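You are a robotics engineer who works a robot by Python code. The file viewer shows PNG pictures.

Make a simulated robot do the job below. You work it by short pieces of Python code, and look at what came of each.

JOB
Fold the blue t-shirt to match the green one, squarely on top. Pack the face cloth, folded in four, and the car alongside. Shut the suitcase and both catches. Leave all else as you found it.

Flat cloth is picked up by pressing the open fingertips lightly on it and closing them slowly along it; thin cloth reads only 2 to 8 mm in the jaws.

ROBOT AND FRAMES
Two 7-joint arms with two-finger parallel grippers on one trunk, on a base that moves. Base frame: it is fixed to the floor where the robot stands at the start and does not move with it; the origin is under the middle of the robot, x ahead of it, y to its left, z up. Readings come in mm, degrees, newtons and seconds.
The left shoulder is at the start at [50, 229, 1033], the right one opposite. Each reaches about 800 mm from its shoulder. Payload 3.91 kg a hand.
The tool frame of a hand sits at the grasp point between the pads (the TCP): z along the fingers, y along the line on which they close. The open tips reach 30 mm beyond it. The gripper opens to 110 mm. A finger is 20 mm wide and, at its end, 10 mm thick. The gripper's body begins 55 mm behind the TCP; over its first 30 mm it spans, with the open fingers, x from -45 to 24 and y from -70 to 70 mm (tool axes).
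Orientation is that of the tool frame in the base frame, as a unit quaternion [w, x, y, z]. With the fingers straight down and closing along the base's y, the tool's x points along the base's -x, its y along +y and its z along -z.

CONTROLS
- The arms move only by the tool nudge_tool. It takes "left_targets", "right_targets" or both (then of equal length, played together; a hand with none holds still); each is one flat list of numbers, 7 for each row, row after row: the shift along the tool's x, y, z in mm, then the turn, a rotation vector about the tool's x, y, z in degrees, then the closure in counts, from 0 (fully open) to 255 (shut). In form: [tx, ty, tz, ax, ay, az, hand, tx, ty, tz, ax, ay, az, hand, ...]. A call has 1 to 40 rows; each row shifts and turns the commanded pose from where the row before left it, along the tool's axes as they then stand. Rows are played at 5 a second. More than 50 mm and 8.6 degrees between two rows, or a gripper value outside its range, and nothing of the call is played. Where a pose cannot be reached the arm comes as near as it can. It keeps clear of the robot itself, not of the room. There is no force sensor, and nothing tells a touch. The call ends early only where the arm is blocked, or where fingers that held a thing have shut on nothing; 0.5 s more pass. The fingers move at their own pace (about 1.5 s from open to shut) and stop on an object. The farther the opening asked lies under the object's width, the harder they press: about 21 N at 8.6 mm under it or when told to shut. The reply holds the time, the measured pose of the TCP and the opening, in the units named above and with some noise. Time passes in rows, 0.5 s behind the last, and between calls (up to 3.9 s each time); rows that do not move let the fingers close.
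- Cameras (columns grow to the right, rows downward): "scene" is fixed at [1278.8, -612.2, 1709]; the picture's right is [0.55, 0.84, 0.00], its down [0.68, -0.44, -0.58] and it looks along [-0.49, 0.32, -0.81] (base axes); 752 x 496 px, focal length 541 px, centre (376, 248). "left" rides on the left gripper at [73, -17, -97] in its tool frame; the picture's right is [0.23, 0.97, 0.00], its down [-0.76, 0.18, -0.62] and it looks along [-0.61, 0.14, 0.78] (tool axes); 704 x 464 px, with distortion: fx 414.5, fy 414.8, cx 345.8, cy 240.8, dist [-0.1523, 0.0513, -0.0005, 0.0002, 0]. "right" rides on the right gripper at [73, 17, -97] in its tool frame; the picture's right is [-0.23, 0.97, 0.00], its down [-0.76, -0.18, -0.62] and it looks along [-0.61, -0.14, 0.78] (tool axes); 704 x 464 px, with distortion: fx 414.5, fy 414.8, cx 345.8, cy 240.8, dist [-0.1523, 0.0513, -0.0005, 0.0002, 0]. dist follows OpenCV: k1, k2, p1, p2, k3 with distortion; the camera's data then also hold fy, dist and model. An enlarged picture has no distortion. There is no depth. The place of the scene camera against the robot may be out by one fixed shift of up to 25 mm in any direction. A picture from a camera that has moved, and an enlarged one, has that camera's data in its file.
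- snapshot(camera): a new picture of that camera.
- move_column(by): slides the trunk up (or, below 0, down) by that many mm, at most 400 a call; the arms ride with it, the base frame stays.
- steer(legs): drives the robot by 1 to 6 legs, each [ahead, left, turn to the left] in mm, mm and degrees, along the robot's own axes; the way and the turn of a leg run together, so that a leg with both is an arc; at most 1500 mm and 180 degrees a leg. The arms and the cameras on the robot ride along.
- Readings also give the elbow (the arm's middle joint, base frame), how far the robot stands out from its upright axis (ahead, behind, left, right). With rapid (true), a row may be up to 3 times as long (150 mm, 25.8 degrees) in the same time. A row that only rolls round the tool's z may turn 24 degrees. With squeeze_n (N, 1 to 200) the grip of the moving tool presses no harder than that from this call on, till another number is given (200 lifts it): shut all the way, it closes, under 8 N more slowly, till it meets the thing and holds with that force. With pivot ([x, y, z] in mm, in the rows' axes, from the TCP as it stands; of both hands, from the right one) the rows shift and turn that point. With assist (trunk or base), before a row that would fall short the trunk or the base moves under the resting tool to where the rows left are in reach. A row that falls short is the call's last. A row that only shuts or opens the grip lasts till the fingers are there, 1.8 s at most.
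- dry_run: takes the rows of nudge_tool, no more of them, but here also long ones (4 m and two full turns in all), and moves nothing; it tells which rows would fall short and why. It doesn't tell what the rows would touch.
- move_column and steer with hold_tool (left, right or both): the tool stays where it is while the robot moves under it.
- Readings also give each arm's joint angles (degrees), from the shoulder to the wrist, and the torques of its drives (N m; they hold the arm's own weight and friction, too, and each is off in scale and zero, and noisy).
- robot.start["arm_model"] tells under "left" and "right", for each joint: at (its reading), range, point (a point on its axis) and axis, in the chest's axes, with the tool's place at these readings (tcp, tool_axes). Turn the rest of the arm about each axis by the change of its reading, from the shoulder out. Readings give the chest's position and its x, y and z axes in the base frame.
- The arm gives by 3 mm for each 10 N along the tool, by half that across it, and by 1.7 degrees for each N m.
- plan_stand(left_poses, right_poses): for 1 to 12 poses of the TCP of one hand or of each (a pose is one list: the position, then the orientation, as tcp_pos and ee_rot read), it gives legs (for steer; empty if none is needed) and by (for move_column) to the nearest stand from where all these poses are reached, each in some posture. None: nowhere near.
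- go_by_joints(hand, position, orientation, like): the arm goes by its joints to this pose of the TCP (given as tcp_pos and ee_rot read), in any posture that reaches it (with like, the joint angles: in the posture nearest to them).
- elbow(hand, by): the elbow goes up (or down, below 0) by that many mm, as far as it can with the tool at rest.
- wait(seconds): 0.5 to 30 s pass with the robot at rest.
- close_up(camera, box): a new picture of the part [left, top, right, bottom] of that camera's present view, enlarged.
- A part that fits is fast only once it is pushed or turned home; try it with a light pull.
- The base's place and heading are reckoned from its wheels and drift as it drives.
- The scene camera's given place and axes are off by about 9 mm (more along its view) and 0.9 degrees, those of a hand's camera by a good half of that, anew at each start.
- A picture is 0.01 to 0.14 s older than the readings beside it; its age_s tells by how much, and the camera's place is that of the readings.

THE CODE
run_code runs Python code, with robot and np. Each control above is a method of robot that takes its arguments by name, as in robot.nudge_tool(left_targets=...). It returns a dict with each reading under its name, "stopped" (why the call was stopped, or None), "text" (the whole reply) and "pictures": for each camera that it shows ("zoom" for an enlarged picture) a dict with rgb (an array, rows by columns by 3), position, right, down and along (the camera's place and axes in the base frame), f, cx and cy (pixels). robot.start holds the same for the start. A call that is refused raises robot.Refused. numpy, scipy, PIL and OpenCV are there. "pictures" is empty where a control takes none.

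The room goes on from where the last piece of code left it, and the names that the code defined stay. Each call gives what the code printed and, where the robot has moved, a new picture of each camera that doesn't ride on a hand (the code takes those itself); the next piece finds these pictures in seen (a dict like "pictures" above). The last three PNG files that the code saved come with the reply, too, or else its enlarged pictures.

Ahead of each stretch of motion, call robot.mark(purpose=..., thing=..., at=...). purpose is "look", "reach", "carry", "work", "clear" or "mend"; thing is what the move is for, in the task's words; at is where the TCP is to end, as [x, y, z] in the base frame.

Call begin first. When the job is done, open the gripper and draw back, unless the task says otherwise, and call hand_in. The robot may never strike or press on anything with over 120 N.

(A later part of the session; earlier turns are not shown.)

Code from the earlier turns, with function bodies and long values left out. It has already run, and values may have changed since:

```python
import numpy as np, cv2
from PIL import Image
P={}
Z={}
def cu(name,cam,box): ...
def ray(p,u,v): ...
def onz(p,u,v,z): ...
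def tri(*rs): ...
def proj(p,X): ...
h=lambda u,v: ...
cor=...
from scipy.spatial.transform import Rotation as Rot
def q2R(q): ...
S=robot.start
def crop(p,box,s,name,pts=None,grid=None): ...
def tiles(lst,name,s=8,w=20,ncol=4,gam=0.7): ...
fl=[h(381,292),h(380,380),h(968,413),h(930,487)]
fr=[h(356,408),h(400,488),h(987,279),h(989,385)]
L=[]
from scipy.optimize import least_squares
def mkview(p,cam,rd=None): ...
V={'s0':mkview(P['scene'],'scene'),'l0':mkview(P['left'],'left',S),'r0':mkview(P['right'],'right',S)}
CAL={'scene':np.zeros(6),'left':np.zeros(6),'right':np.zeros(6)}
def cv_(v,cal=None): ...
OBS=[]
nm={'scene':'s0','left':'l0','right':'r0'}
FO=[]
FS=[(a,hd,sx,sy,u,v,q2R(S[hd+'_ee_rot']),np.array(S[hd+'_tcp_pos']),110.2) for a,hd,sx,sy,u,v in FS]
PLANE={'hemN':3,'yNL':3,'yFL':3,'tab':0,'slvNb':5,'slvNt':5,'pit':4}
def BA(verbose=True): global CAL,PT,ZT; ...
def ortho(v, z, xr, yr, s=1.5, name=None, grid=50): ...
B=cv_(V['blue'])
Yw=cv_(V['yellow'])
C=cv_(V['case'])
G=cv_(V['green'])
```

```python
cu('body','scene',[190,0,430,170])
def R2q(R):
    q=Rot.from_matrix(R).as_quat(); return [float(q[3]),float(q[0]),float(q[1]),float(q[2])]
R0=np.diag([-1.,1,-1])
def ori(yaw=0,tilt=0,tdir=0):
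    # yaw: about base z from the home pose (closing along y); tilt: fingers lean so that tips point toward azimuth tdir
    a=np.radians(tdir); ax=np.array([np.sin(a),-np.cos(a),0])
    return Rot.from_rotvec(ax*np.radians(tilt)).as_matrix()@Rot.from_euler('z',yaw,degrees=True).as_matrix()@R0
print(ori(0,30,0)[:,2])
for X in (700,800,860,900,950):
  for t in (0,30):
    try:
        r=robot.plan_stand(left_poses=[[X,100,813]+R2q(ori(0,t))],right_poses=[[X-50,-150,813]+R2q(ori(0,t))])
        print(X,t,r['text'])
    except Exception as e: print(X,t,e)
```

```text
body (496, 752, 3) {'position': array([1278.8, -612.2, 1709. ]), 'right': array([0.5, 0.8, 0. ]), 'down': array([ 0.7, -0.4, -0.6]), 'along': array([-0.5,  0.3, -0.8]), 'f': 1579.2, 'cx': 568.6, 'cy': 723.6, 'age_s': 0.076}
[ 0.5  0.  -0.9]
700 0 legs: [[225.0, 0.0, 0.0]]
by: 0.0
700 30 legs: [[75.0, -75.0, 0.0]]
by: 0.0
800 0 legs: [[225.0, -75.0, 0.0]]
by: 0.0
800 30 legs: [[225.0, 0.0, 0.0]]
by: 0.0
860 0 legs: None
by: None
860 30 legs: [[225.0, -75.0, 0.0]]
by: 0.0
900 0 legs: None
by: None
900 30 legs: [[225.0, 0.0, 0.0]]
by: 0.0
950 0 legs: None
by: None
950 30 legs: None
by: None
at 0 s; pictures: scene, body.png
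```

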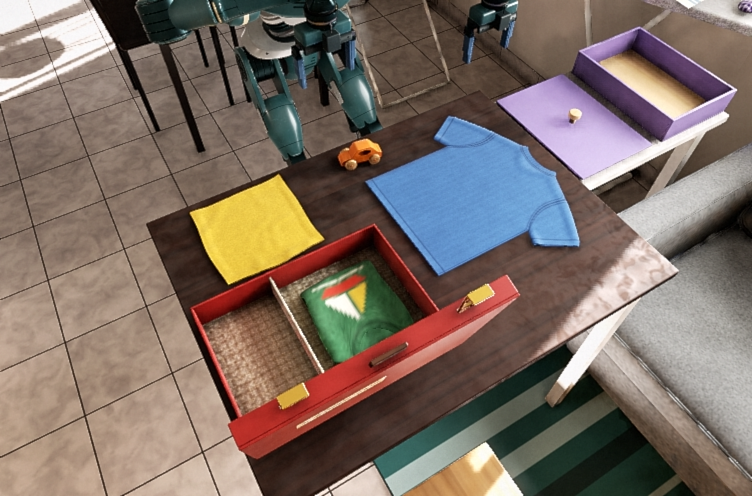

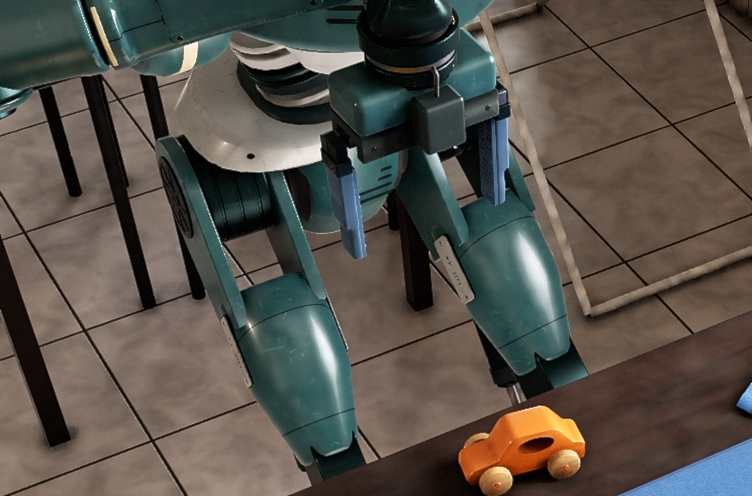

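```python
AM=S['arm_model']
def fk(hd,q,allp=False):
    m=AM[hd];R=np.eye(3);t=np.zeros(3);pts=[];axs=[]
    for i in range(7):
        a=np.array(m['axis'][i]);a=a/np.linalg.norm(a);p=np.array(m['point'][i])
        pts.append(R@p+t);axs.append(R@a)
        Ri=Rot.from_rotvec(a*np.radians(q[i]-m['at'][i])).as_matrix()
        t=R@(p-Ri@p)+t;R=R@Ri
    T=R@np.array(m['tcp'])+t;Rt=R@np.array(m['tool_axes']).T
    return (T,Rt,np.array(pts),np.array(axs)) if allp else (T,Rt)
def ik(hd,p,R,q0,chest,head=0,w=0.02):
    Rh=Rot.from_euler('z',head,degrees=True).as_matrix()
    pl=Rh.T@(np.array(p)-chest);Rl=Rh.T@R
    lo,hi=np.array(AM[hd]['range']).T
    def f(q):
        T,Rt=fk(hd,q)
        return np.r_[T-pl,200*Rot.from_matrix(Rl.T@Rt).as_rotvec(),w*(q-q0)]
    o=least_squares(f,np.clip(q0,lo+2.1,hi-2.1),bounds=(lo+2,hi-2))
    e=o.fun
    return o.x,round(float(np.linalg.norm(e[:3])),1),round(float(np.degrees(np.linalg.norm(e[3:6])/200)),1),Rh@fk(hd,o.x,True)[2][3]+chest
th=np.radians(2.3);O=np.array([707.6,-161.5]);eu=np.array([np.sin(th),np.cos(th)]);ev=np.array([np.cos(th),-np.sin(th)])
def sh(u,v,z): return np.r_[O+u*eu+v*ev,z]
def tipTCP(tip,R):
    # TCP such that the lowest edge of the fingertips is at 'tip'
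    sx=-np.sign(R[2,0])*min(1,abs(R[2,0])/0.1)
    return np.array(tip)-R@np.array([sx*9.5,0,29.])
for ch in ([240,-25,1033],[240,-25,1083]):
  ch=np.array(ch,float);print(ch)
  for hd,tip,R in [('left',sh(289,203,783),ori(-2.3,25,-2.3)),('right',sh(28,132,783),ori(-2.3,15,-2.3)),('left',sh(270,-30,793),ori(-2.3,40,-2.3)),('right',sh(45,40,793),ori(-2.3,40,-2.3)),
     ('left',sh(289,-203,783),ori(-2.3,20,-2.3)),('left',sh(289,-203,783),ori(-2.3,0,-2.3)),('right',sh(28,-132,783),ori(-2.3,15,-2.3)),('left',sh(270,40,800),ori(-2.3,-20,-2.3)),('right',sh(45,-30,793),ori(-2.3,-30,-2.3))]:
    print(hd,tipTCP(tip,R),ik(hd,tipTCP(tip,R),R,np.array(S[hd+'_joint angles']),ch))
```

```text
[ 240.  -25. 1033.]
left [918.4 119.3 813.3] (array([ 88.6,  19.1, -97.6,  56.6,  77.5, -62.6,  39.8]), 0.0, 0.0, array([ 589.2,  287. , 1023.1]))
right [ 842.3 -138.9  813.5] (array([  94.2,   21.2, -104.1,   71.7,  -94.6,   70.3, -125.1]), 0.0, 0.0, array([ 585.6, -347.9, 1049.9]))
left [677.1 109.9 821.3] (array([ 81.1,  45.7, -95.4, 131.5,  37.4, -82.8,  88.6]), 0.0, 0.0, array([517.8, 411.9, 995.5]))
right [ 738.  -117.7  821.3] (array([  92.2,   31.6, -105.2,  115. , -135.4,   77.1,  -84.3]), 0.0, 0.0, array([ 564. , -400.2, 1038.3]))
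left [515.4 135.5 813.5] (array([ 104.7,   42.2, -114.9,  142. ,   72.9,  -77.3,   99.7]), 33.1, 8.5, array([ 526.2,  398.7, 1086.1]))
left [516.4 135.4 812. ] (array([ 88.8,  51.6, -96.8, 141.6,  83.5, -85.8,  88. ]), 0.0, 0.0, array([ 498.1,  434.6, 1026.4]))
right [ 578.5 -128.3  813.5] (array([  93.7,   36.4, -101.9,  134.3, -109.5,   83.9,  -77.8]), 0.0, 0.0, array([ 550.8, -422.3, 1045.7]))
left [759.4 106.6 830.5] (array([  89.3,   19.7,  -93.7,   61.8,  104.2, -101.6,   40.6]), 0.0, 0.0, array([ 588.6,  289.7, 1028.2]))
right [ 685.7 -115.6  822.9] (array([  89.3,   20.9,  -97.5,   74.2,  -63.8,   99.5, -124. ]), 0.0, 0.0, array([ 586.7, -345.8, 1026.8]))
[ 240.  -25. 1083.]
left [918.4 119.3 813.3] (array([ 84. ,  17.7, -99.1,  53.6,  75.7, -57.7,  40.1]), 0.0, 0.0, array([ 589.4,  279.4, 1048.2]))
right [ 842.3 -138.9  813.5] (array([  89.5,   20. , -106.2,   69.6,  -97.4,   65.6, -124.4]), 0.0, 0.0, array([ 587.7, -342.1, 1075. ]))
left [677.1 109.9 821.3] (array([ 74.2,  44.8, -98.4, 128.2,  28.4, -79.5,  90.2]), 0.0, 0.0, array([ 514. ,  408.6, 1016.3]))
right [ 738.  -117.7  821.3] (array([  86. ,   30.5, -107.8,  112.1, -142.7,   74.7,  -81.8]), 0.0, 0.0, array([ 565.6, -394.9, 1057.8]))
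left [515.4 135.5 813.5] (array([  88.4,   44.1, -114.5,  142. ,   54.2,  -80.7,  102. ]), 26.4, 5.8, array([ 525. ,  406.7, 1068.3]))
left [516.4 135.4 812. ] (array([  80.3,   51. , -100.4,  139.3,   72.3,  -83.1,   87.6]), 0.0, 0.0, array([ 496.8,  432.5, 1044.1]))
right [ 578.5 -128.3  813.5] (array([  86.2,   35.7, -105.8,  132. , -119.5,   81.9,  -77. ]), 0.0, 0.0, array([ 551.9, -419.5, 1060. ]))
left [759.4 106.6 830.5] (array([ 84.7,  18.8, -95.2,  59.9, 101.6, -97.1,  38.9]), 0.0, 0.0, array([ 588.4,  285.2, 1053.5]))
right [ 685.7 -115.6  822.9] (array([  84.6,   19.7,  -99.5,   71.8,  -67. ,   95.5, -126.6]), 0.0, 0.0, array([ 586.8, -340.1, 1051.9]))
at 0 s; pictures: none, as the robot has not moved
```

```python
from scipy.spatial.transform import Slerp
from scipy.interpolate import PchipInterpolator, CubicSpline
RD=S
CMD={hd:dict(p=np.array(S[hd+'_tcp_pos'],float),R=q2R(S[hd+'_ee_rot']),g=110.) for hd in('left','right')}
def sync(r,hands=('left','right')):
    for hd in hands:
        CMD[hd]['p']=np.array(r[hd+'_tcp_pos'],float);CMD[hd]['R']=q2R(r[hd+'_ee_rot'])
def g2c(g): return float(np.clip(round(255*(1-g/110.)),0,255))
def torows(hd,seq):
    p,R=CMD[hd]['p'],CMD[hd]['R'];out=[]
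    for p2,R2,g in seq:
        out+=list(R.T@(np.array(p2)-p))+list(np.degrees(Rot.from_matrix(R.T@R2).as_rotvec()))+[g2c(g)]
        p,R=np.array(p2,float),R2
    return [float(x) for x in out]
def path(hd,wps,n,ease=True,start=None):
    # wps: list of (p,R,g[,s]); smooth path from the commanded pose, n rows
    c=CMD[hd] if start is None else dict(p=start[0],R=start[1],g=start[2])
    Ps=np.array([c['p']]+[w[0] for w in wps],float);Rs=Rot.from_matrix([c['R']]+[w[1] for w in wps]);G=np.array([c['g']]+[w[2] for w in wps],float)
    if all(len(w)>3 for w in wps): s=np.r_[0,[w[3] for w in wps]]
    else:
        d=np.maximum(np.linalg.norm(np.diff(Ps,axis=0),axis=1),5*np.degrees((Rs[:-1].inv()*Rs[1:]).magnitude()))+1e-3
        s=np.r_[0,np.cumsum(d)]/d.sum()
    t=np.arange(1,n+1)/n
    if ease: t=0.55*t+0.45*(1-np.cos(np.pi*t))/2
    t=np.clip(t,0,1);s[-1]=1
    f=PchipInterpolator(s,Ps);sl=Slerp(s,Rs)
    return [(f(a),sl(a).as_matrix(),float(np.interp(a,s,G))) for a in t]
def report(r):
    print('t',r['t'],'stopped',r['stopped'],'base',r['robot x, y, heading'],'chest',r['chest position'])
    for hd in('left','right'):
        e=np.array(r[hd+'_tcp_pos'])-CMD[hd]['p'];a=np.degrees(Rot.from_matrix(CMD[hd]['R'].T@q2R(r[hd+'_ee_rot'])).magnitude())
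        print(hd,r[hd+'_tcp_pos'],'err',e,round(a,1),'gap',r[hd+'_finger_gap'],'q',r[hd+'_joint angles'],'tau',r[hd+'_joint torques'])
def args(L,Rr):
    kw={}
    if L is not None: kw['left_targets']=torows('left',L)
    if Rr is not None: kw['right_targets']=torows('right',Rr)
    return kw
def dry(L=None,R=None):
    kw=args(L,R)
    for k,v in kw.items():
        a=np.array(v).reshape(-1,7);print(k,len(a),'max step',np.linalg.norm(a[:,:3],axis=1).max().round(1),np.linalg.norm(a[:,3:6],axis=1).max().round(1))
    print(robot.dry_run(**kw)['text'])
def play(L=None,R=None,**k):
    global RD
    r=robot.nudge_tool(**args(L,R),**k);RD=r
    for hd,s in(('left',L),('right',R)):
        if s is not None: CMD[hd]=dict(p=np.array(s[-1][0],float),R=s[-1][1],g=s[-1][2])
    report(r)
    if r['stopped']: print(r['text'])
    return r
def snap(cam,name,save=True,s=2):
    r=robot.snapshot(camera=cam);p=r['pictures'][cam]
    V[name]=mkview(p,cam,r if cam+'_tcp_pos' in r else RD)
    if save: Image.fromarray(p['rgb']).resize((int(p['rgb'].shape[1]*s),int(p['rgb'].shape[0]*s)),Image.LANCZOS).save(name+'.png')
    return V[name]
def zoom(cam,name,box,save=True):
    r=robot.close_up(camera=cam,box=[int(b) for b in box]);p=r['pictures']['zoom']
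    V[name]=mkview(p,cam,r if cam+'_tcp_pos' in r else RD)
    if save: Image.fromarray(p['rgb']).save(name+'.png')
    return V[name]
robot.mark(purpose='reach',thing='blue t-shirt',at=[672,243,922])
RD=robot.steer(legs=[[228,-25,0]]);sync(RD);report(RD);print(RD['text'])
snap('left','l1');snap('right','r1');snap('scene','s1')
```

```text
t 2.0 stopped None base [230.6, -26.3, 0.5] chest [233.3, -24.2, 1033.3]
left [677.8, 247.3, 922.2] err [0. 0. 0.] 0.0 gap 110.2 q [102.2, 56.5, -91.2, 104.2, 98.8, -97.0, 48.0] tau [9.51, -1.19, 4.64, -1.41, -0.01, -0.05, -0.01]
right [623.0, -166.0, 989.9] err [0. 0. 0.] 0.0 gap 110.2 q [113.6, 41.5, -90.2, 111.1, -67.9, 97.6, -109.0] tau [12.51, -0.29, 4.19, -2.53, 0.04, -0.09, 0.04]
t: 2.0
left_tcp_pos: [677.8, 247.3, 922.2]
left_ee_rot: [0.0, -0.003, 1.0, 0.0]
left_finger_gap: 110.2
left_joint angles: [102.2, 56.5, -91.2, 104.2, 98.8, -97.0, 48.0]
left_joint torques: [9.51, -1.19, 4.64, -1.41, -0.01, -0.05, -0.01]
left_elbow: [462.8, 453.8, 1073.1]
right_tcp_pos: [623.0, -166.0, 989.9]
right_ee_rot: [0.001, -0.005, 1.0, 0.002]
right_finger_gap: 110.2
right_joint angles: [113.6, 41.5, -90.2, 111.1, -67.9, 97.6, -109.0]
right_joint torques: [12.51, -0.29, 4.19, -2.53, 0.04, -0.09, 0.04]
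right_elbow: [511.0, -442.0, 1131.1]
trunk travel left (down, up): [-253.0, 250.0]
robot x, y, heading: [230.6, -26.3, 0.5]
stands out: [500.0, 300.0, 540.0, 480.0]
chest position: [233.3, -24.2, 1033.3]
chest axes: [[1.0, 0.0079, -0.0003], [-0.0079, 1.0, 0.0001], [0.0003, -0.0001, 1.0]]
at 2 s; pictures: scene, l1.png, r1.png, s1.png
```

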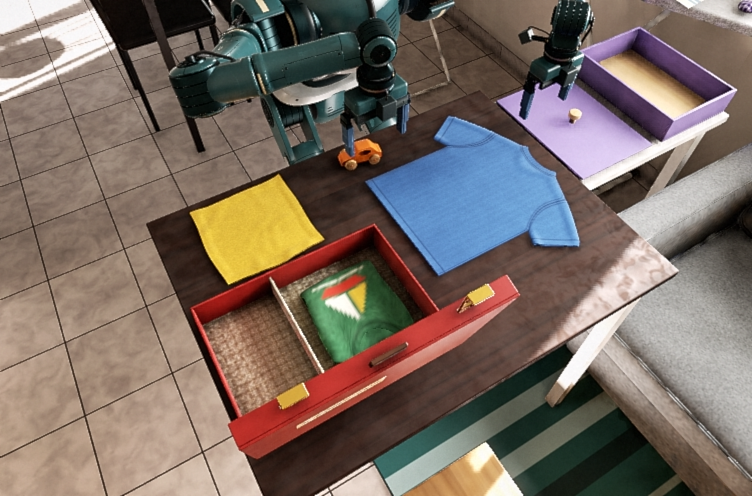

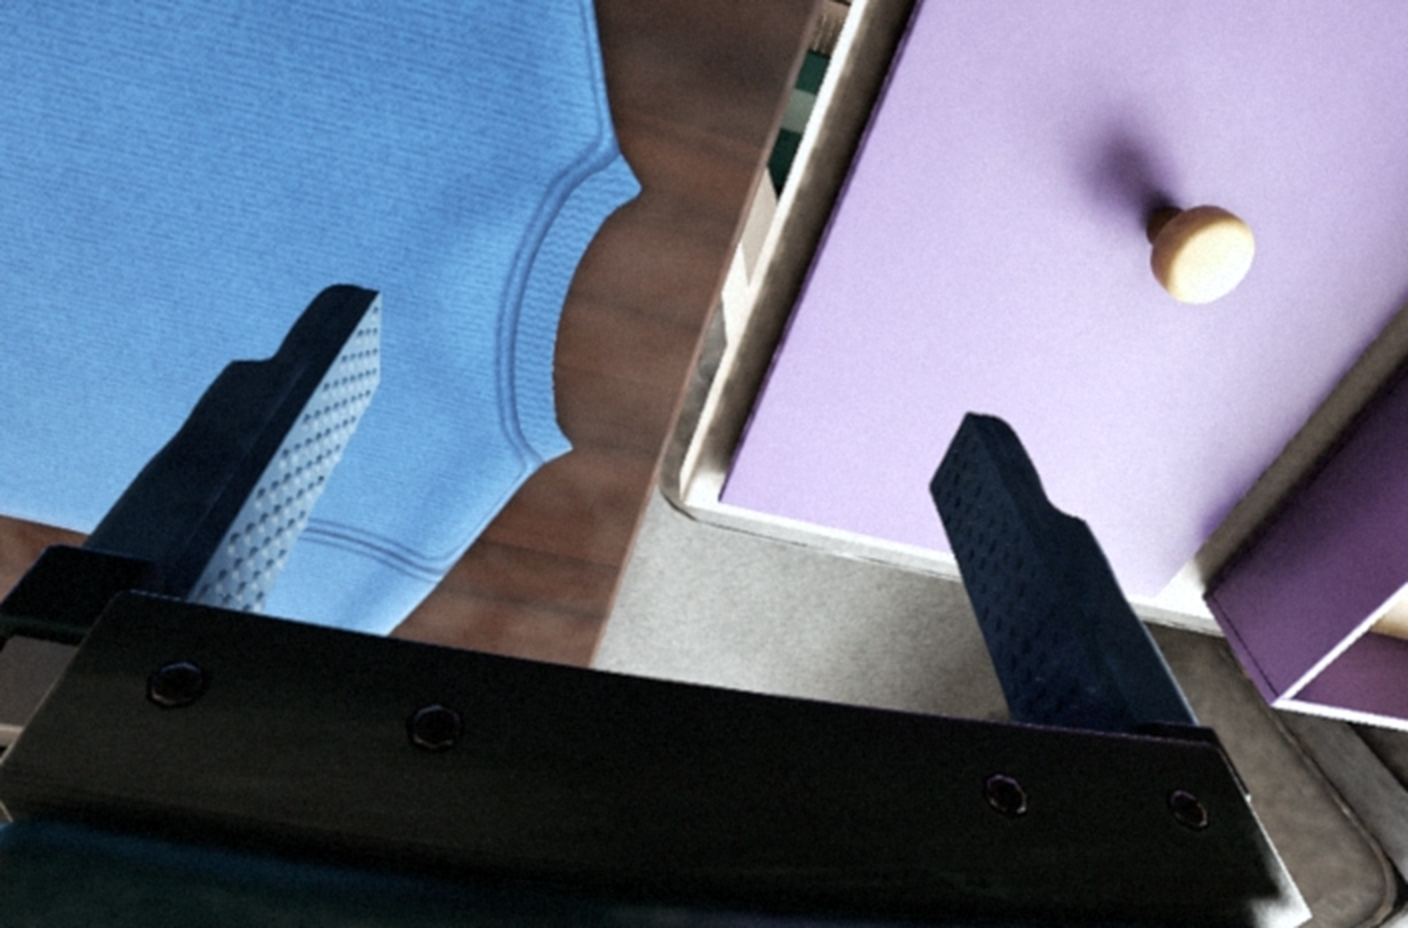

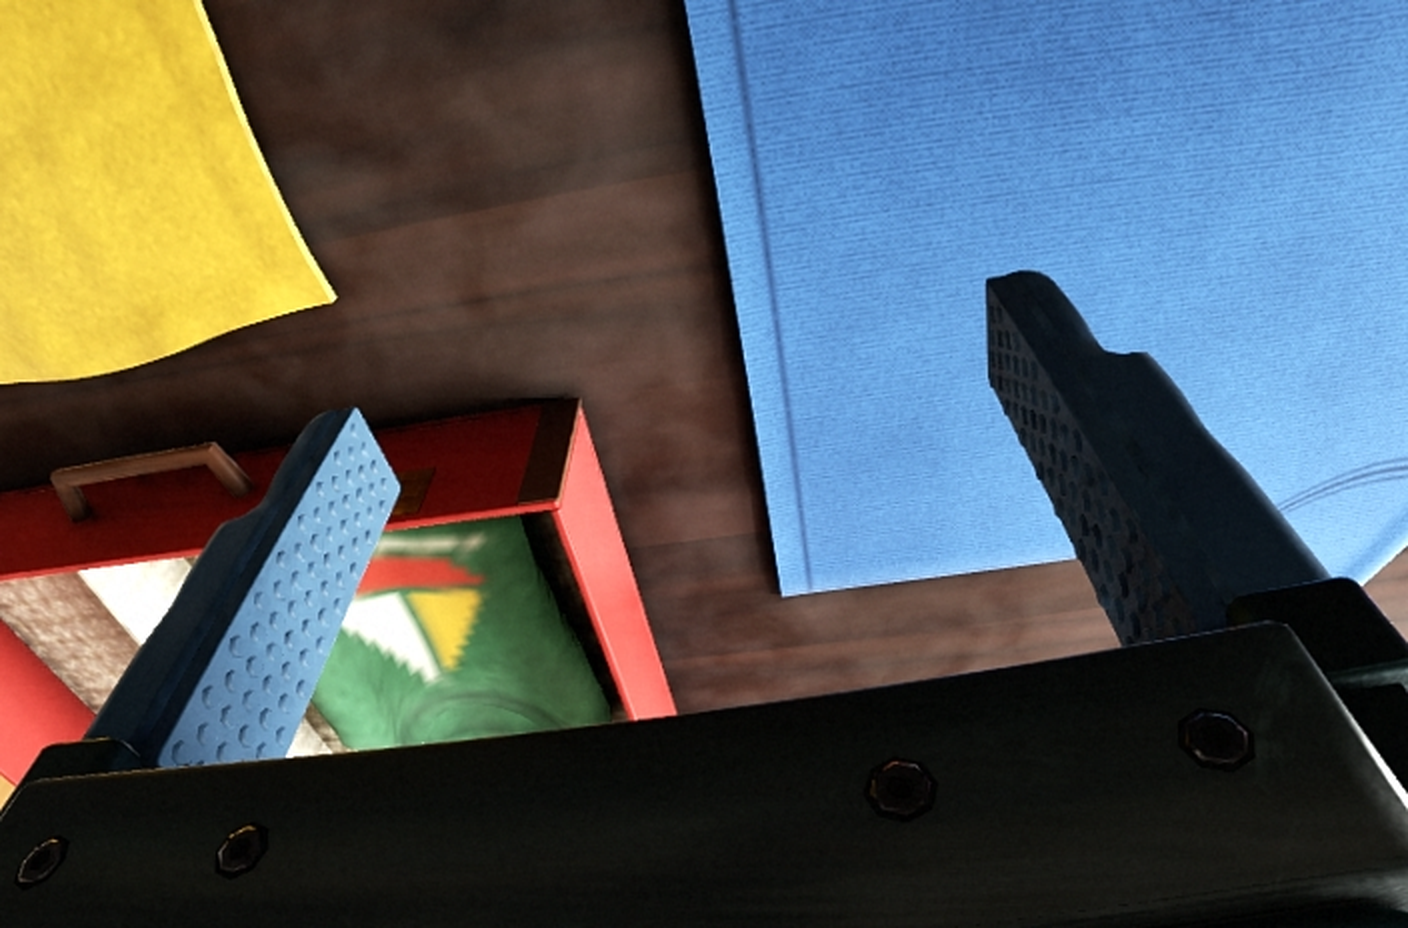

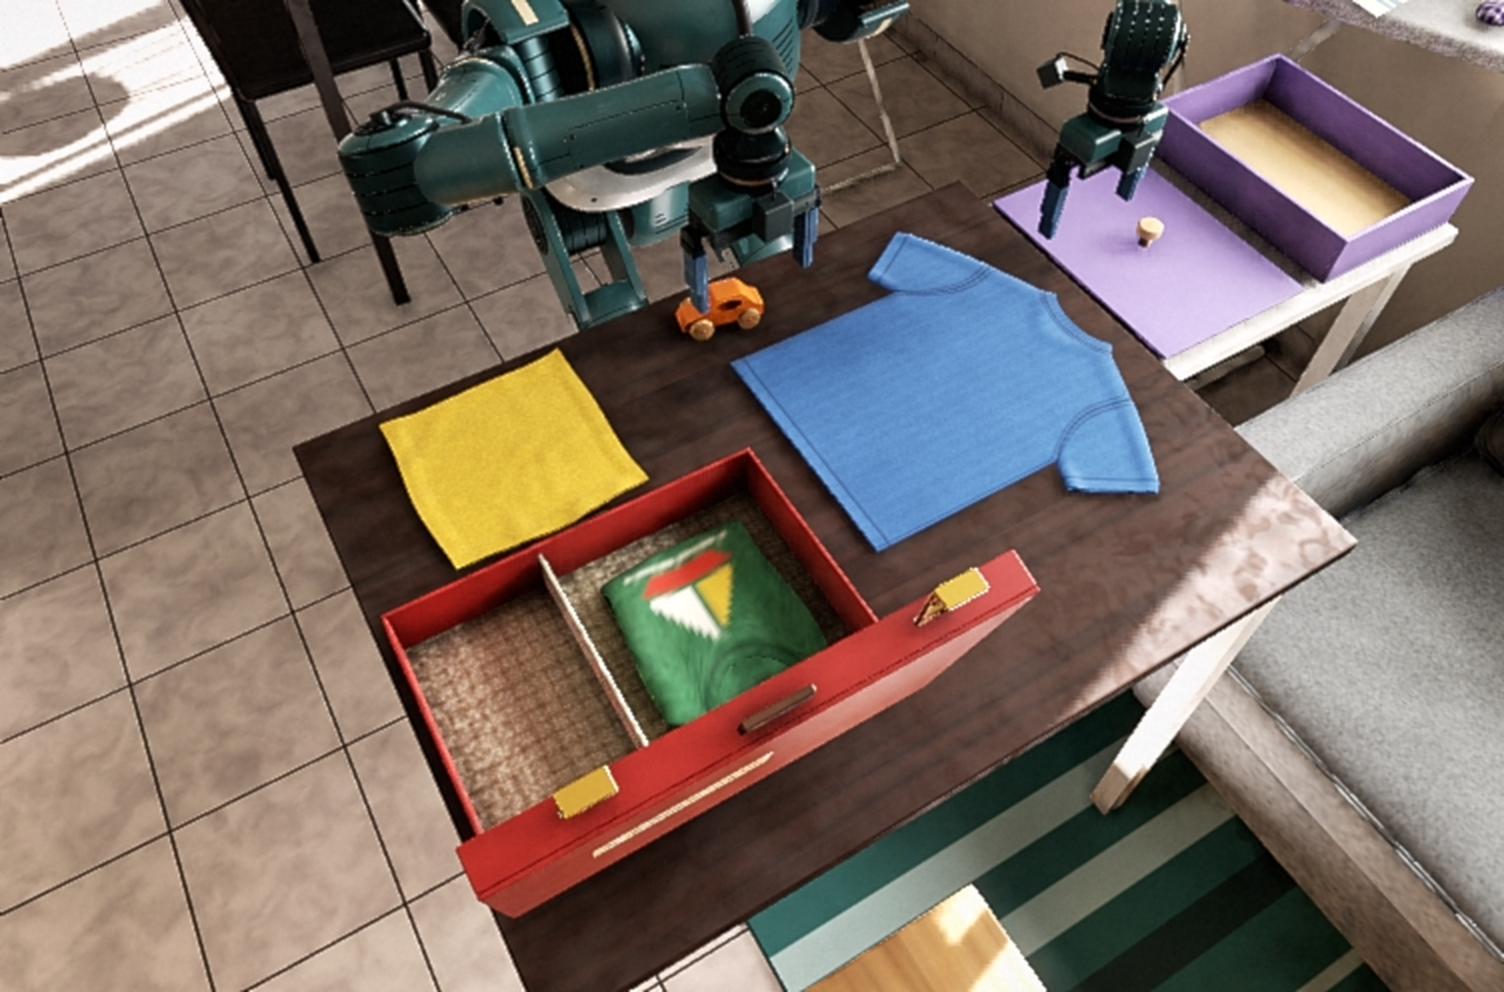

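```python
zoom('scene','g1l',[500,50,590,130]);zoom('scene','g1r',[330,80,430,165]);zoom('right','r1z',[0,170,352,400])
```

```text
at 2 s; pictures: g1l.png, g1r.png, r1z.png
```

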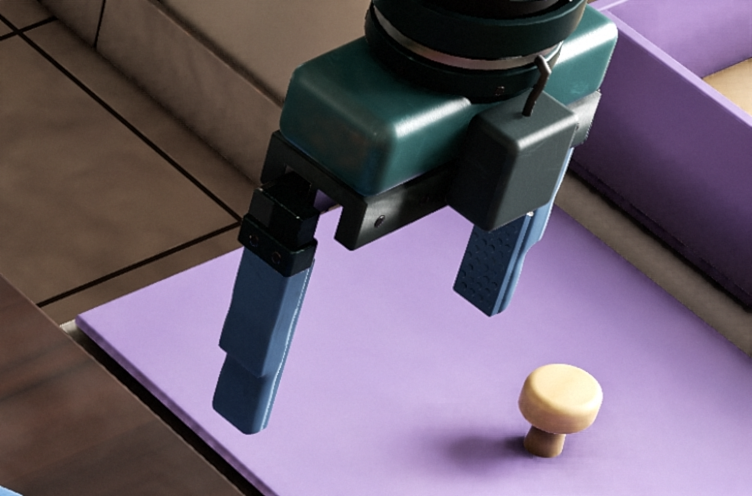

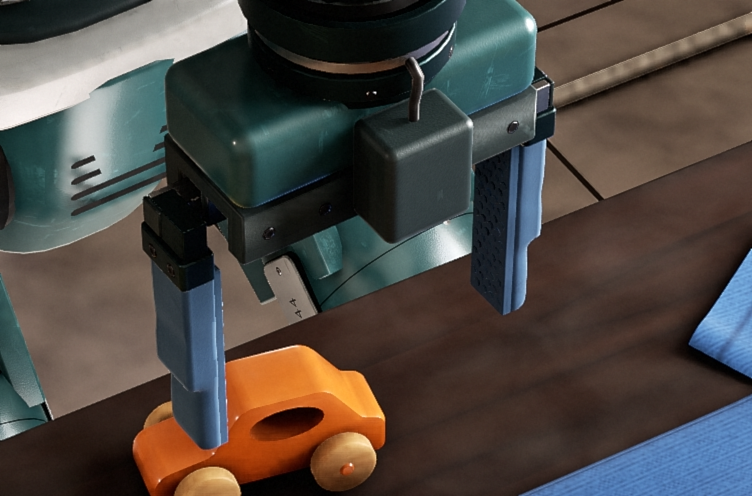

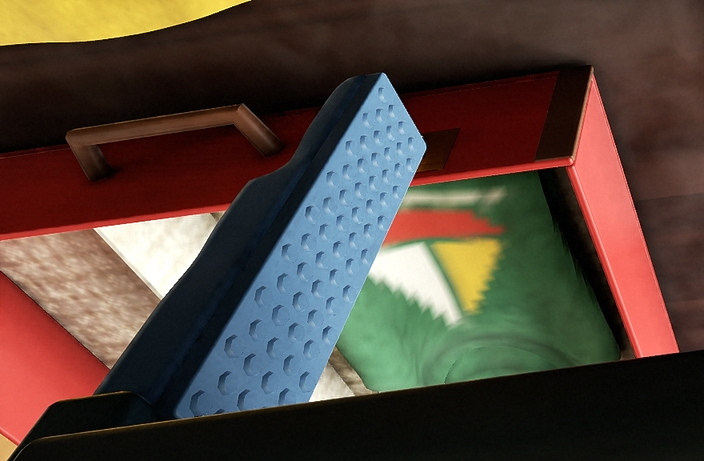

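```python
STAND=1
for k,v in V.items():
    if v['cam']!='scene': v['st']=0 if k in('l0','r0') else 1
DR={0:np.zeros(3),1:np.zeros(3)}; BP={0:np.array([0.,0]),1:np.array([230.,-26])}
def drift(st,dr):
    d=dr[st];Rz=Rot.from_euler('z',d[2],degrees=True).as_matrix();c=np.r_[BP[st],0]
    return Rz,c-Rz@c+np.r_[d[:2],0]
def cv_(v,cal=None,dr=None):
    cal=CAL if cal is None else cal; dr=DR if dr is None else dr
    c=cal[v['cam']];w=dict(v)
    A=np.stack([v['right'],v['down'],v['along']],1)
    U,_,Vt=np.linalg.svd(A);A=U@Vt
    A2=A@Rot.from_rotvec(np.radians(c[3:])).as_matrix();pos=np.array(v['position'])+A@c[:3]
    if v['cam']!='scene':
        Rz,t=drift(v['st'],dr);A2=Rz@A2;pos=Rz@pos+t;w['R']=Rz@v['R'];w['t']=Rz@v['t']+t
    w['position']=pos;w['right'],w['down'],w['along']=A2.T
    return w
_mk=mkview
def mkview(p,cam,rd=None):
    v=_mk(p,cam,rd);v['st']=STAND;return v
FS=[f+(0,) for f in FS]
def addFS(vw,hd,lst):
    for sx,sy,u,v in lst: FS.append((vw,hd,sx,sy,u,v,q2R(RD[hd+'_ee_rot']),np.array(RD[hd+'_tcp_pos']),RD[hd+'_finger_gap'],STAND))
addFS('g1l','left',[(1,1,453,289),(-1,1,489,317),(-1,-1,266,428)])
addFS('g1r','right',[(1,1,472,283),(-1,1,503,314),(-1,-1,228,442)])
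OBS+=[('yFL','r1',*h(334,301),1.5),('hemF','r1',*h(781,596),1.5),('hemF','blue',275,470,2),('nkN','l1',*h(641,188),1.5),('nkN','blue',522,115,2),('nkF','l1',*h(572,448),1.5),('nkF','blue',598,185,2),
('pur3','l1',*h(722,498),1.5),('pur3','s0',*h(1165,356),1),('cNL','r1z',573,165,2),('cNL','case',403,27,1.5),('ysail','r1z',501,240,4),('ysail','green',395,153,4),
('shF','l1',*h(441,577),2),('shF','blue',626,262,2)]
PLANE.update(hemF=3,nkN=4,nkF=4,shF=4)
def BA(verbose=True):
    global CAL,PT,ZT,DR
    names=sorted({o[0] for o in OBS});sts=[s for s in DR if s!=STAND];ns=len(sts)
    X0=[tri(*[ray(cv_(V[o[1]]),o[2],o[3]) for o in OBS if o[0]==n])[0] for n in names]
    x0=np.r_[CAL['scene'],CAL['left'],CAL['right'],29,9.5,0,783,np.zeros(3*ns),np.ravel(X0)]
    def un(x):
        dr={STAND:np.zeros(3)};dr.update(zip(sts,x[22:22+3*ns].reshape(-1,3)))
        return {'scene':x[:6],'left':x[6:12],'right':x[12:18]},dr,dict(zip(names,x[22+3*ns:].reshape(-1,3)))
    def res(x):
        cal,dr,X=un(x);tz,tw,dg,zt=x[18:22]
        W={k:cv_(V[k],cal,dr) for k in {o[1] for o in OBS}|{o[0] for o in FO}|{o[0] for o in FS}}
        r=[x[:3]/15,x[3:6]/.6,x[6:9]/4,x[9:12]/.35,x[12:15]/4,x[15:18]/.35,[(tz-30)/2,(tw-10)/.7,dg/.7]]+[dr[s]/[6,6,.6] for s in sts]
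        for n,vw,u,v,s in OBS:
            d=np.linalg.norm(X[n]-W[vw]['position'])
            s2=np.hypot(s,(1.5*W[vw]['f']/d) if V[vw]['cam']!='scene' else 0)
            r.append((proj(W[vw],X[n])[0]-[u,v])/s2)
        for vw,hd,sx,sy,u,v,s in FO:
            Xf=W[vw]['t']+W[vw]['R']@[sx*tw,sy*(V[vw]['gap']/2+dg),tz]
            r.append((proj(W[vw],Xf)[0]-[u,v])/s)
        for vw,hd,sx,sy,u,v,R,t,g,st in FS:
            Rz,tt=drift(st,dr);Xf=Rz@(t+R@[sx*tw,sy*(g/2+dg),tz])+tt
            r.append((proj(W[vw],Xf)[0]-[u,v])/(3.0*W[vw]['f']/np.linalg.norm(Xf-W[vw]['position'])))
        for n,hh in PLANE.items():
            if n in X: r.append([(X[n][2]-zt-hh)/1.5])
        if ZOBS: r.append([(zt-z)/s for z,s in ZOBS])
        return np.concatenate([np.ravel(a) for a in r])
    o=least_squares(res,x0,loss='soft_l1',f_scale=2)
    x=o.x;CAL,DR,PT=un(x);ZT=x[21]
    cov=np.linalg.inv(o.jac.T@o.jac)
    with np.printoptions(precision=2):
        print(CAL,DR,x[18:22],'sd zt',cov[21,21]**.5,'cost',o.cost)
        if verbose: print(np.round(o.fun,1))
    print(PT)
ZOBS=[]
BA()
B=cv_(V['blue'])
SP={n:onz(B,*uv,ZT+4) for n,uv in dict(hemN=(74,211),hemF=(275,470),pitN=(299,113),pitF=(523,347),sNb=(262,93),sNt=(304,31),sFb=(535,383),sFt=(663,388),shN=(436,79),shF=(626,262),nkN=(522,115),nkF=(598,185)).items()}
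O=(SP['hemN']+SP['hemF'])[:2]/2;d=(SP['nkN']+SP['nkF']+SP['pitN']+SP['pitF'])[:2]/4-O;th=np.arctan2(d[0],d[1]);eu=np.array([np.sin(th),np.cos(th)]);ev=np.array([np.cos(th),-np.sin(th)])
def uv_(X): return np.array([(X[:2]-O)@eu,(X[:2]-O)@ev])
print(O,np.degrees(th),{n:uv_(X) for n,X in SP.items()})
G=cv_(V['green'])
print('green',[onz(G,*uv,PT['ysail'][2]-4) for uv in [(402,83),(177,196),(293,422),(555,293),(420,309),(376,385),(495,323)]])
```

```text
{'scene': array([23.25,  0.4 ,  6.05, -0.07, -0.34, -0.06]), 'left': array([ 2.16, -4.86, -7.5 , -0.22,  0.21, -0.15]), 'right': array([ 5.36, -2.31,  4.65,  0.69, -0.41, -0.45])} {1: array([0., 0., 0.]), 0: array([ 2.99,  1.54, -0.19])} [ 29.18   9.49  -0.22 781.06] sd zt 2.2990892238835094 cost 19.155793133484167
[ 1.6  0.   0.4 -0.1 -0.6 -0.1  0.5 -1.2 -1.9 -0.6  0.6 -0.4  1.3 -0.6  1.2  2.  -1.2 -1.3 -0.4 -0.7 -0.3  0.5  0.3 -0.3  0.1  0.1 -0.1 -0.1  0.4  0.9 -0.1
 -0.6  0.3  0.4  0.1 -0.4  0.   0.5 -0.  -0.2  0.2 -0.2 -0.2 -0.6 -0.1  0.3  0.2 -0.1 -0.1 -0.1 -0.4  0.5  0.3  0.3 -0.4 -1.1 -0.1  0.5  0.3 -0.4 -0.6 -0.3
  0.1  0.2 -0.2 -0.1 -0.1 -0.   0.1 -0.  -0.4  0.2  0.1 -0.7 -0.1  0.4 -0.1 -0.3  0.1  0.1 -0.1  0.1 -0.6 -0.2  0.6 -0.  -0.1 -0.   0.1 -0.   0.2 -0.  -0.1
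  0.2  0.1 -0.7 -0.1  0.7  0.4 -0.5 -0.3  0.1 -0.   0.1  0.2  0.8 -0.   1.   0.2 -1.8  0.2  0.4  0.1  0.6  0.2  0.6 -0.4 -0.9 -0.5 -0.9 -0.1 -0.6  0.   0.6
  0.1  0.6  0.1  0.6 -0.4 -0.1 -0.4 -0.1 -0.1 -0.   0.1  0.6  0.4 -0.5  0.5 -0.4  0.1 -0.  -0.5 -0.4  0.2]
{'cNL': array([ 724.8, -234.3,  854.8]), 'hemF': array([ 858.7, -168.2,  784.1]), 'hemN': array([ 560.9, -156. ,  784.2]), 'nkF': array([777.4, 230.2, 784.5]), 'nkN': array([679.1, 234.6, 784.3]), 'pit': array([568.5,  72.6, 785.2]), 'pur1': array([483.2, 308.8, 753. ]), 'pur2': array([495.5, 536. , 752.3]), 'pur3': array([809.7, 295.7, 755.3]), 'shF': array([853.5, 187.6, 785.3]), 'slvNb': array([534.6,  59.1, 786.8]), 'slvNt': array([488. , 141.5, 785.4]), 'tab': array([444.1, 276.6, 780.2]), 'yFL': array([ 656.1, -317.8,  784.6]), 'yNL': array([ 435.5, -311.7,  785. ]), 'ysail': array([ 802.9, -305.4,  807. ])}
[ 711.  -162.3] 2.7824847311492196 {'hemN': array([  -0.7, -148.3]), 'hemF': array([  0.7, 148.3]), 'pitN': array([ 226.3, -149.8]), 'pitF': array([229.8, 150.9]), 'sNb': array([ 212.3, -187.1]), 'sNt': array([ 290.9, -236. ]), 'sFb': array([215.5, 182.5]), 'sFt': array([296.2, 235. ]), 'shN': array([ 356.2, -123.8]), 'shF': array([357.1, 125.1]), 'nkN': array([393. , -49.4]), 'nkF': array([394.4,  48.3])}
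green [array([ 760.4, -273.9,  803. ]), array([ 756.4, -426.8,  803. ]), array([ 915.1, -441.2,  803. ]), array([ 928.3, -278.3,  803. ]), array([ 895.4, -347.4,  803. ]), array([ 921.1, -392.4,  803. ]), array([ 925.4, -317. ,  803. ])]
at 2 s; pictures: none, as the robot has not moved
```

```python
YW=-np.degrees(th)
RL=ori(YW,27,YW);RR=ori(YW,20,YW)
pL=tipTCP(sh(284,203,800),RL);pR=tipTCP(sh(28,131,800),RR)
L=path('left',[(pL+[-25,8,35],RL,48),(pL,RL,42)],12)
Rr=path('right',[(pR+[-25,-3,45],RR,48),(pR,RR,42)],12)
dry(L,Rr)
robot.mark(purpose='reach',thing='blue t-shirt',at=list(map(float,pL)))
play(L,Rr)
snap('left','l2');snap('right','r2')
```

```text
left_targets 12 max step 31.8 3.3
right_targets 12 max step 28.9 2.6
every row is in reach
t 5.0 stopped None base [234.3, -23.3, 0.4] chest [233.6, -24.4, 1034.0]
left [923.7, 111.9, 830.4] err [0.8 0.1 0.2] 0.3 gap 41.4 q [88.4, 16.3, -94.4, 52.6, 75.7, -63.3, 37.7] tau [14.14, 0.05, 3.79, -0.45, -0.28, 0.35, 0.02]
right [842.5, -140.2, 831.0] err [0.3 0.4 0.5] 0.3 gap 40.7 q [94.1, 23.6, -101.2, 75.4, -100.9, 70.8, -121.7] tau [17.75, 0.77, 4.87, -0.41, -0.31, -0.18, 0.05]
at 5 s; pictures: scene, l2.png, r2.png
```

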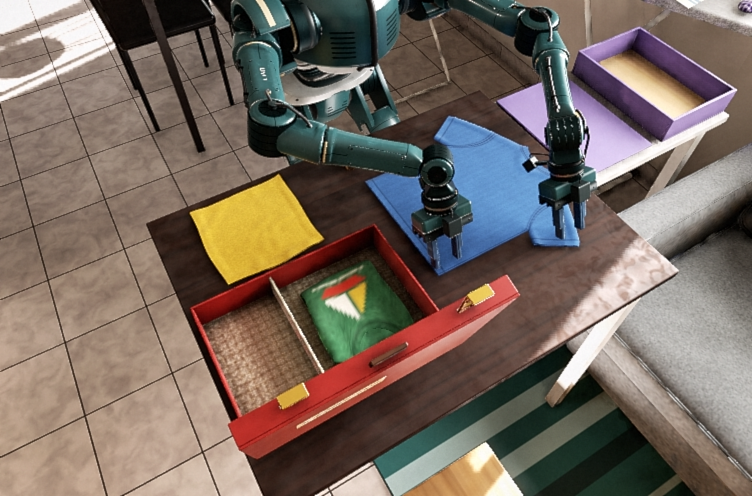

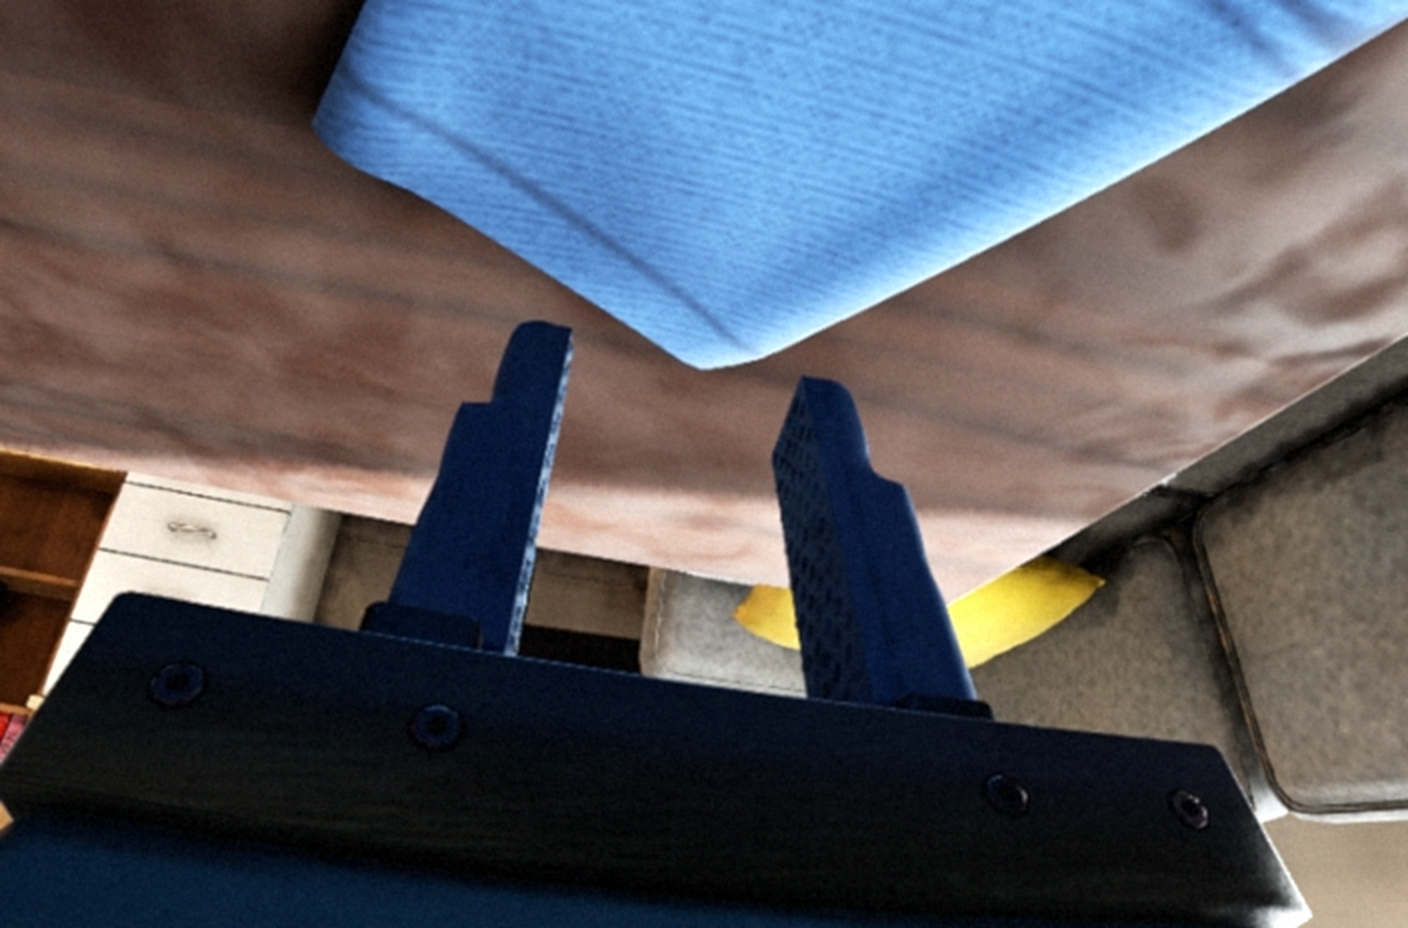

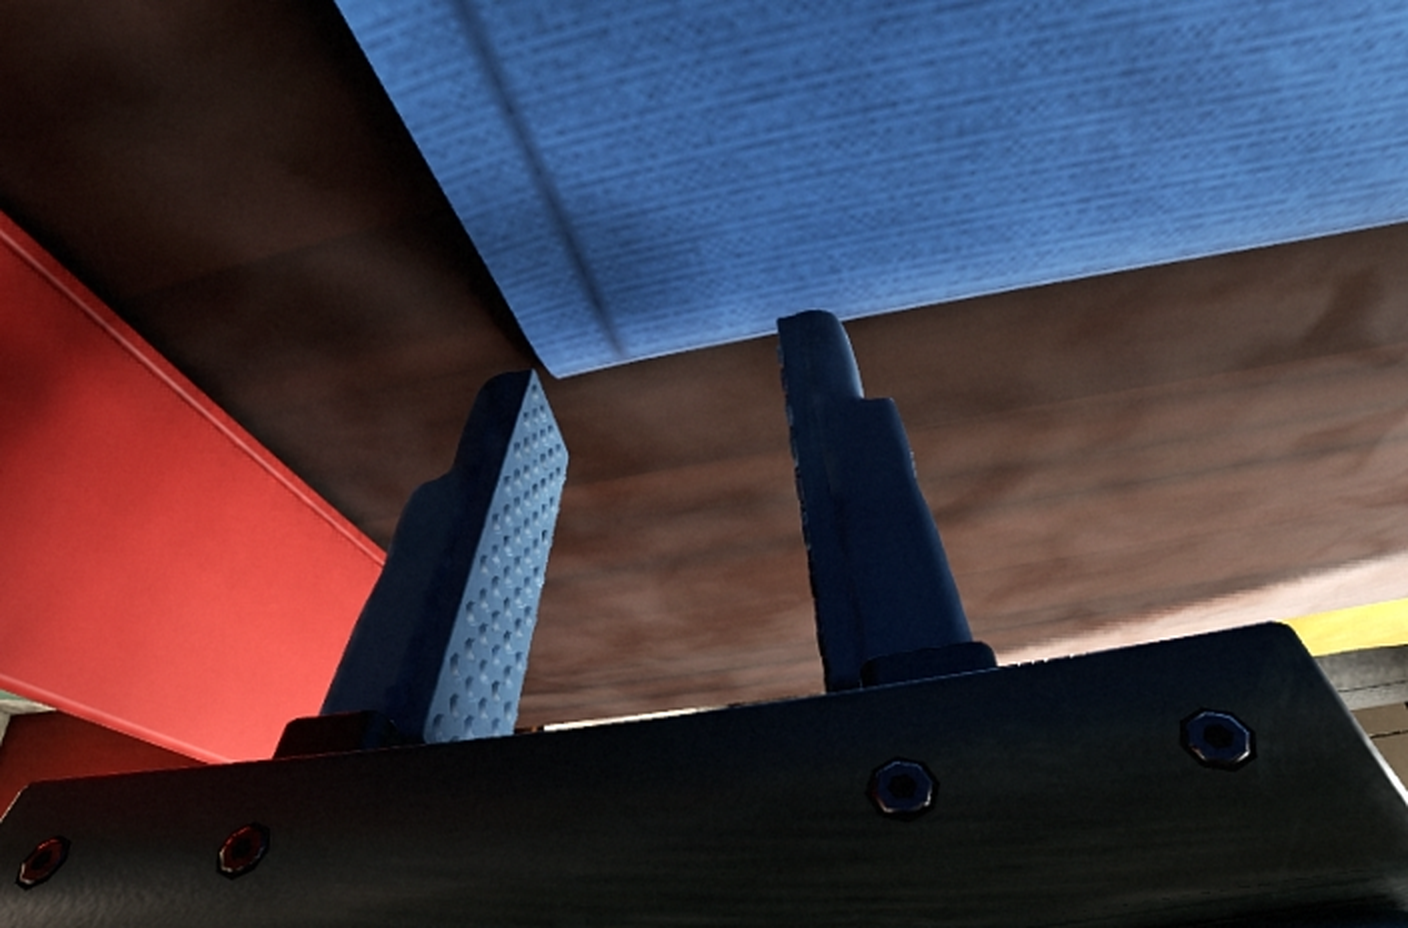

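```python
def tips(hd,gap=None,rd=None):
    rd=rd or RD;R=q2R(rd[hd+'_ee_rot']);t=np.array(rd[hd+'_tcp_pos']);g=rd[hd+'_finger_gap'] if gap is None else gap
    return np.array([[9.5,-g/2,29.2],[-9.5,-g/2,29.2],[9.5,g/2,29.2],[-9.5,g/2,29.2]])@R.T+t
for hd,vw in(('left','l2'),('right','r2')):
    w=cv_(V[vw]);T=tips(hd);print(hd,[uv_(x) for x in T],T[:,2],(proj(w,T)*2+.5).ravel())
wl=cv_(V['l2']);wr=cv_(V['r2'])
for z in (781,785,789):
    print(z,'sleeve',uv_(onz(wl,*h(312,126),z)),uv_(onz(wl,*h(702,369),z)),uv_(onz(wl,*h(770,355),z)),uv_(onz(wl,*h(1200,130),z)),'hem',uv_(onz(wr,*h(555,378),z)),uv_(onz(wr,*h(1400,220),z)),uv_(onz(wr,*h(335,0),z)))
```

```text
left [array([263.4, 203.9]), array([263.5, 220.8]), array([304.8, 203.8]), array([304.9, 220.7])] [800.1 808.7 800.  808.6] [574.4 329.1 559.5 416.4 799.7 375.7 769.8 456.7]
right [array([  8. , 131.1]), array([  8., 149.]), array([ 48.7, 131.2]), array([ 48.7, 149.1])] [800.3 806.7 800.3 806.7] [537.9 367.2 572.2 455.6 775.2 319.1 793.4 414.8]
781 sleeve [213.7 187.7] [292.2 237.5] [304.9 226.5] [346.9 145.6] hem [  1.3 156. ] [172.7 155.3] [-0.1 72.9]
785 sleeve [215.8 183.6] [291.2 231.3] [303.4 220.8] [343.8 143.1] hem [  3.1 151.6] [168.4 150.9] [ 1.7 71.4]
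789 sleeve [217.9 179.4] [290.2 225.2] [301.9 215.1] [340.7 140.6] hem [  4.8 147.2] [164.1 146.5] [ 3.6 69.9]
at 5 s; pictures: none, as the robot has not moved
```

```python
tau0={hd:np.array(RD[hd+'_joint torques']) for hd in('left','right')}
def force(hd,rd,t0):
    q=rd[hd+'_joint angles'];T,Rt,pts,axs=fk(hd,q,True)
    J=np.array([np.cross(axs[i],T-pts[i])/1000 for i in range(7)])
    dt=np.array(rd[hd+'_joint torques'])-t0
    return -np.linalg.lstsq(J,dt,rcond=None)[0]
pL=tipTCP(sh(284,203,779),RL);pR=tipTCP(sh(28,132,779),RR)
play(path('left',[(pL,RL,42)],4),path('right',[(pR,RR,42)],4))
for hd in tau0: print(hd,force(hd,RD,tau0[hd]),tips(hd)[:,2])
snap('left','l3',s=1);snap('right','r3',s=1)
```

```text
t 6.4 stopped None base [234.3, -23.3, 0.4] chest [232.6, -24.2, 1034.2]
left [922.6, 111.9, 810.1] err [-0.3  0.1  0.9] 0.2 gap 41.4 q [86.3, 16.0, -94.6, 52.1, 74.4, -61.4, 38.2] tau [14.19, -0.06, 3.7, -0.19, -0.15, 0.25, -0.05]
right [843.2, -140.6, 815.7] err [-0.   0.   6.2] 0.2 gap 40.7 q [92.5, 23.4, -101.8, 75.0, -102.3, 69.0, -121.2] tau [12.02, 0.41, 2.33, -0.27, 0.23, -0.22, 0.04]
left [ 1.4 -0.  -0.5] [779.8 788.4 779.7 788.3]
right [-2.2 -1.3 10.7] [785.  791.6 785.  791.5]
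at 6 s; pictures: scene, l3.png, r3.png
```

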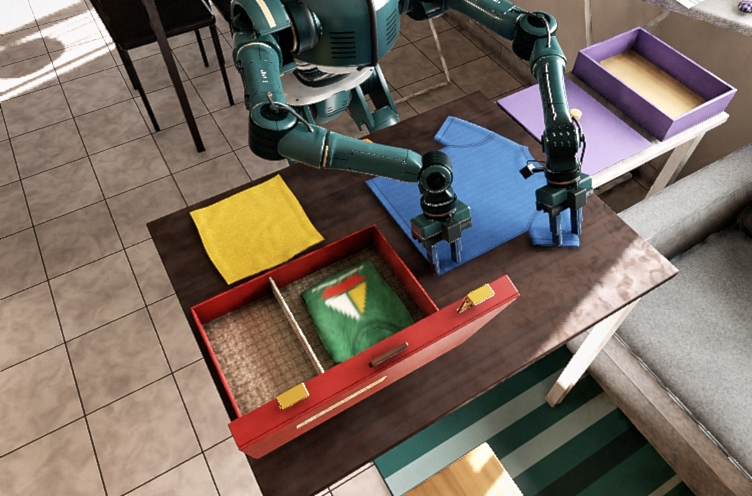

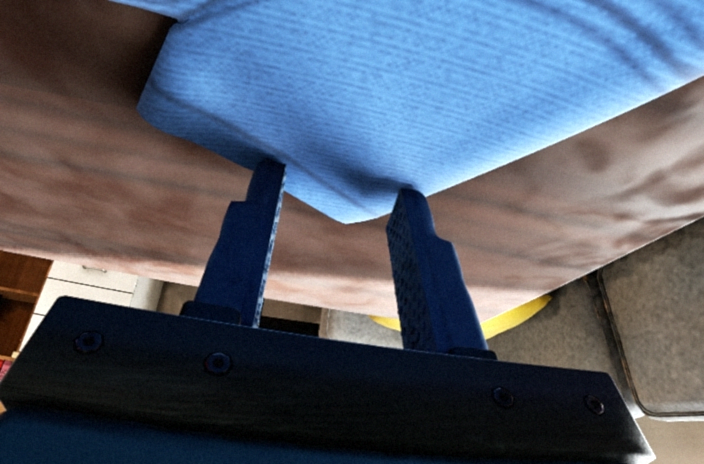

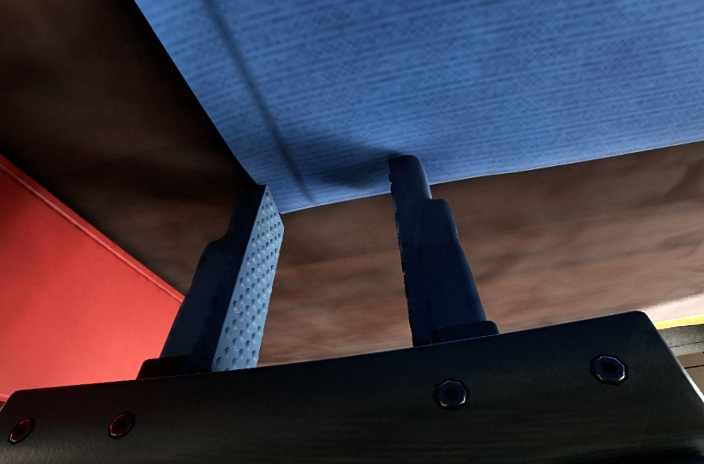

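```python
pL=tipTCP(sh(284,203,775),RL);pR=tipTCP(sh(28,132,781.5),RR)
play([(pL,RL,42)],[(pR,RR,42)])
for hd in tau0: print(hd,force(hd,RD,tau0[hd]),tips(hd)[:,2])
```

```text
t 7.0 stopped None base [234.3, -23.3, 0.4] chest [232.5, -24.3, 1034.2]
left [923.3, 112.1, 809.2] err [0.4 0.3 4. ] 0.2 gap 41.4 q [86.1, 16.0, -94.5, 52.0, 74.2, -61.2, 38.2] tau [11.34, -0.63, 2.66, -0.67, 0.0, -0.01, -0.03]
right [843.1, -140.6, 815.9] err [-0.1  0.   3.9] 0.1 gap 40.7 q [92.5, 23.4, -101.8, 75.0, -102.2, 69.1, -121.2] tau [13.13, 0.07, 3.19, -0.6, 0.0, -0.23, 0.05]
left [-1.4  0.9  4.9] [778.9 787.6 778.8 787.5]
right [-3.3 -1.9  9.1] [785.2 791.8 785.2 791.7]
at 7 s; pictures: scene
```

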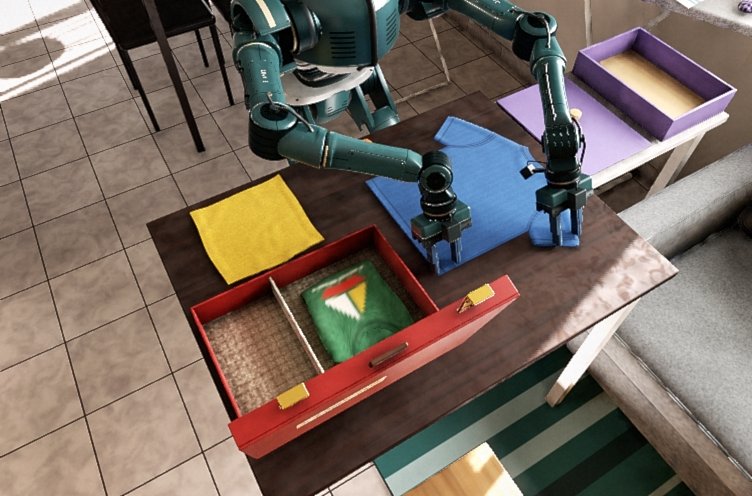

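```python
robot.mark(purpose='work',thing='blue t-shirt',at=list(map(float,pL)))
n=8;gs=np.linspace(42,0,n+1)[1:]
L=[(pL+[0,0,.5*(i+1)/n],RL,gs[i]) for i in range(n)]
Rr=[(pR+np.r_[eu,0]*15*(i+1)/n+[0,0,.5*(i+1)/n],RR,gs[i]) for i in range(n)]
L+=[L[-1]];Rr+=[Rr[-1]]
play(L,Rr)
snap('left','l4');snap('right','r4');zoom('scene','z',[400,190,600,300])
```

```text
t 9.0 stopped None base [234.3, -23.3, 0.4] chest [232.8, -24.3, 1034.1]
left [923.4, 111.6, 809.3] err [ 0.5 -0.2  3.6] 0.2 gap 5.0 q [86.1, 16.0, -94.4, 52.0, 74.2, -61.2, 38.0] tau [12.07, -0.4, 2.89, -0.5, -0.08, 0.06, -0.03]
right [844.2, -126.5, 816.2] err [ 0.2 -0.8  3.7] 0.5 gap 5.4 q [92.5, 21.3, -101.8, 74.0, -102.7, 69.3, -119.9] tau [14.18, 0.08, 3.72, -0.37, 0.11, -0.22, 0.08]
at 9 s; pictures: scene, l4.png, r4.png, z.png
```

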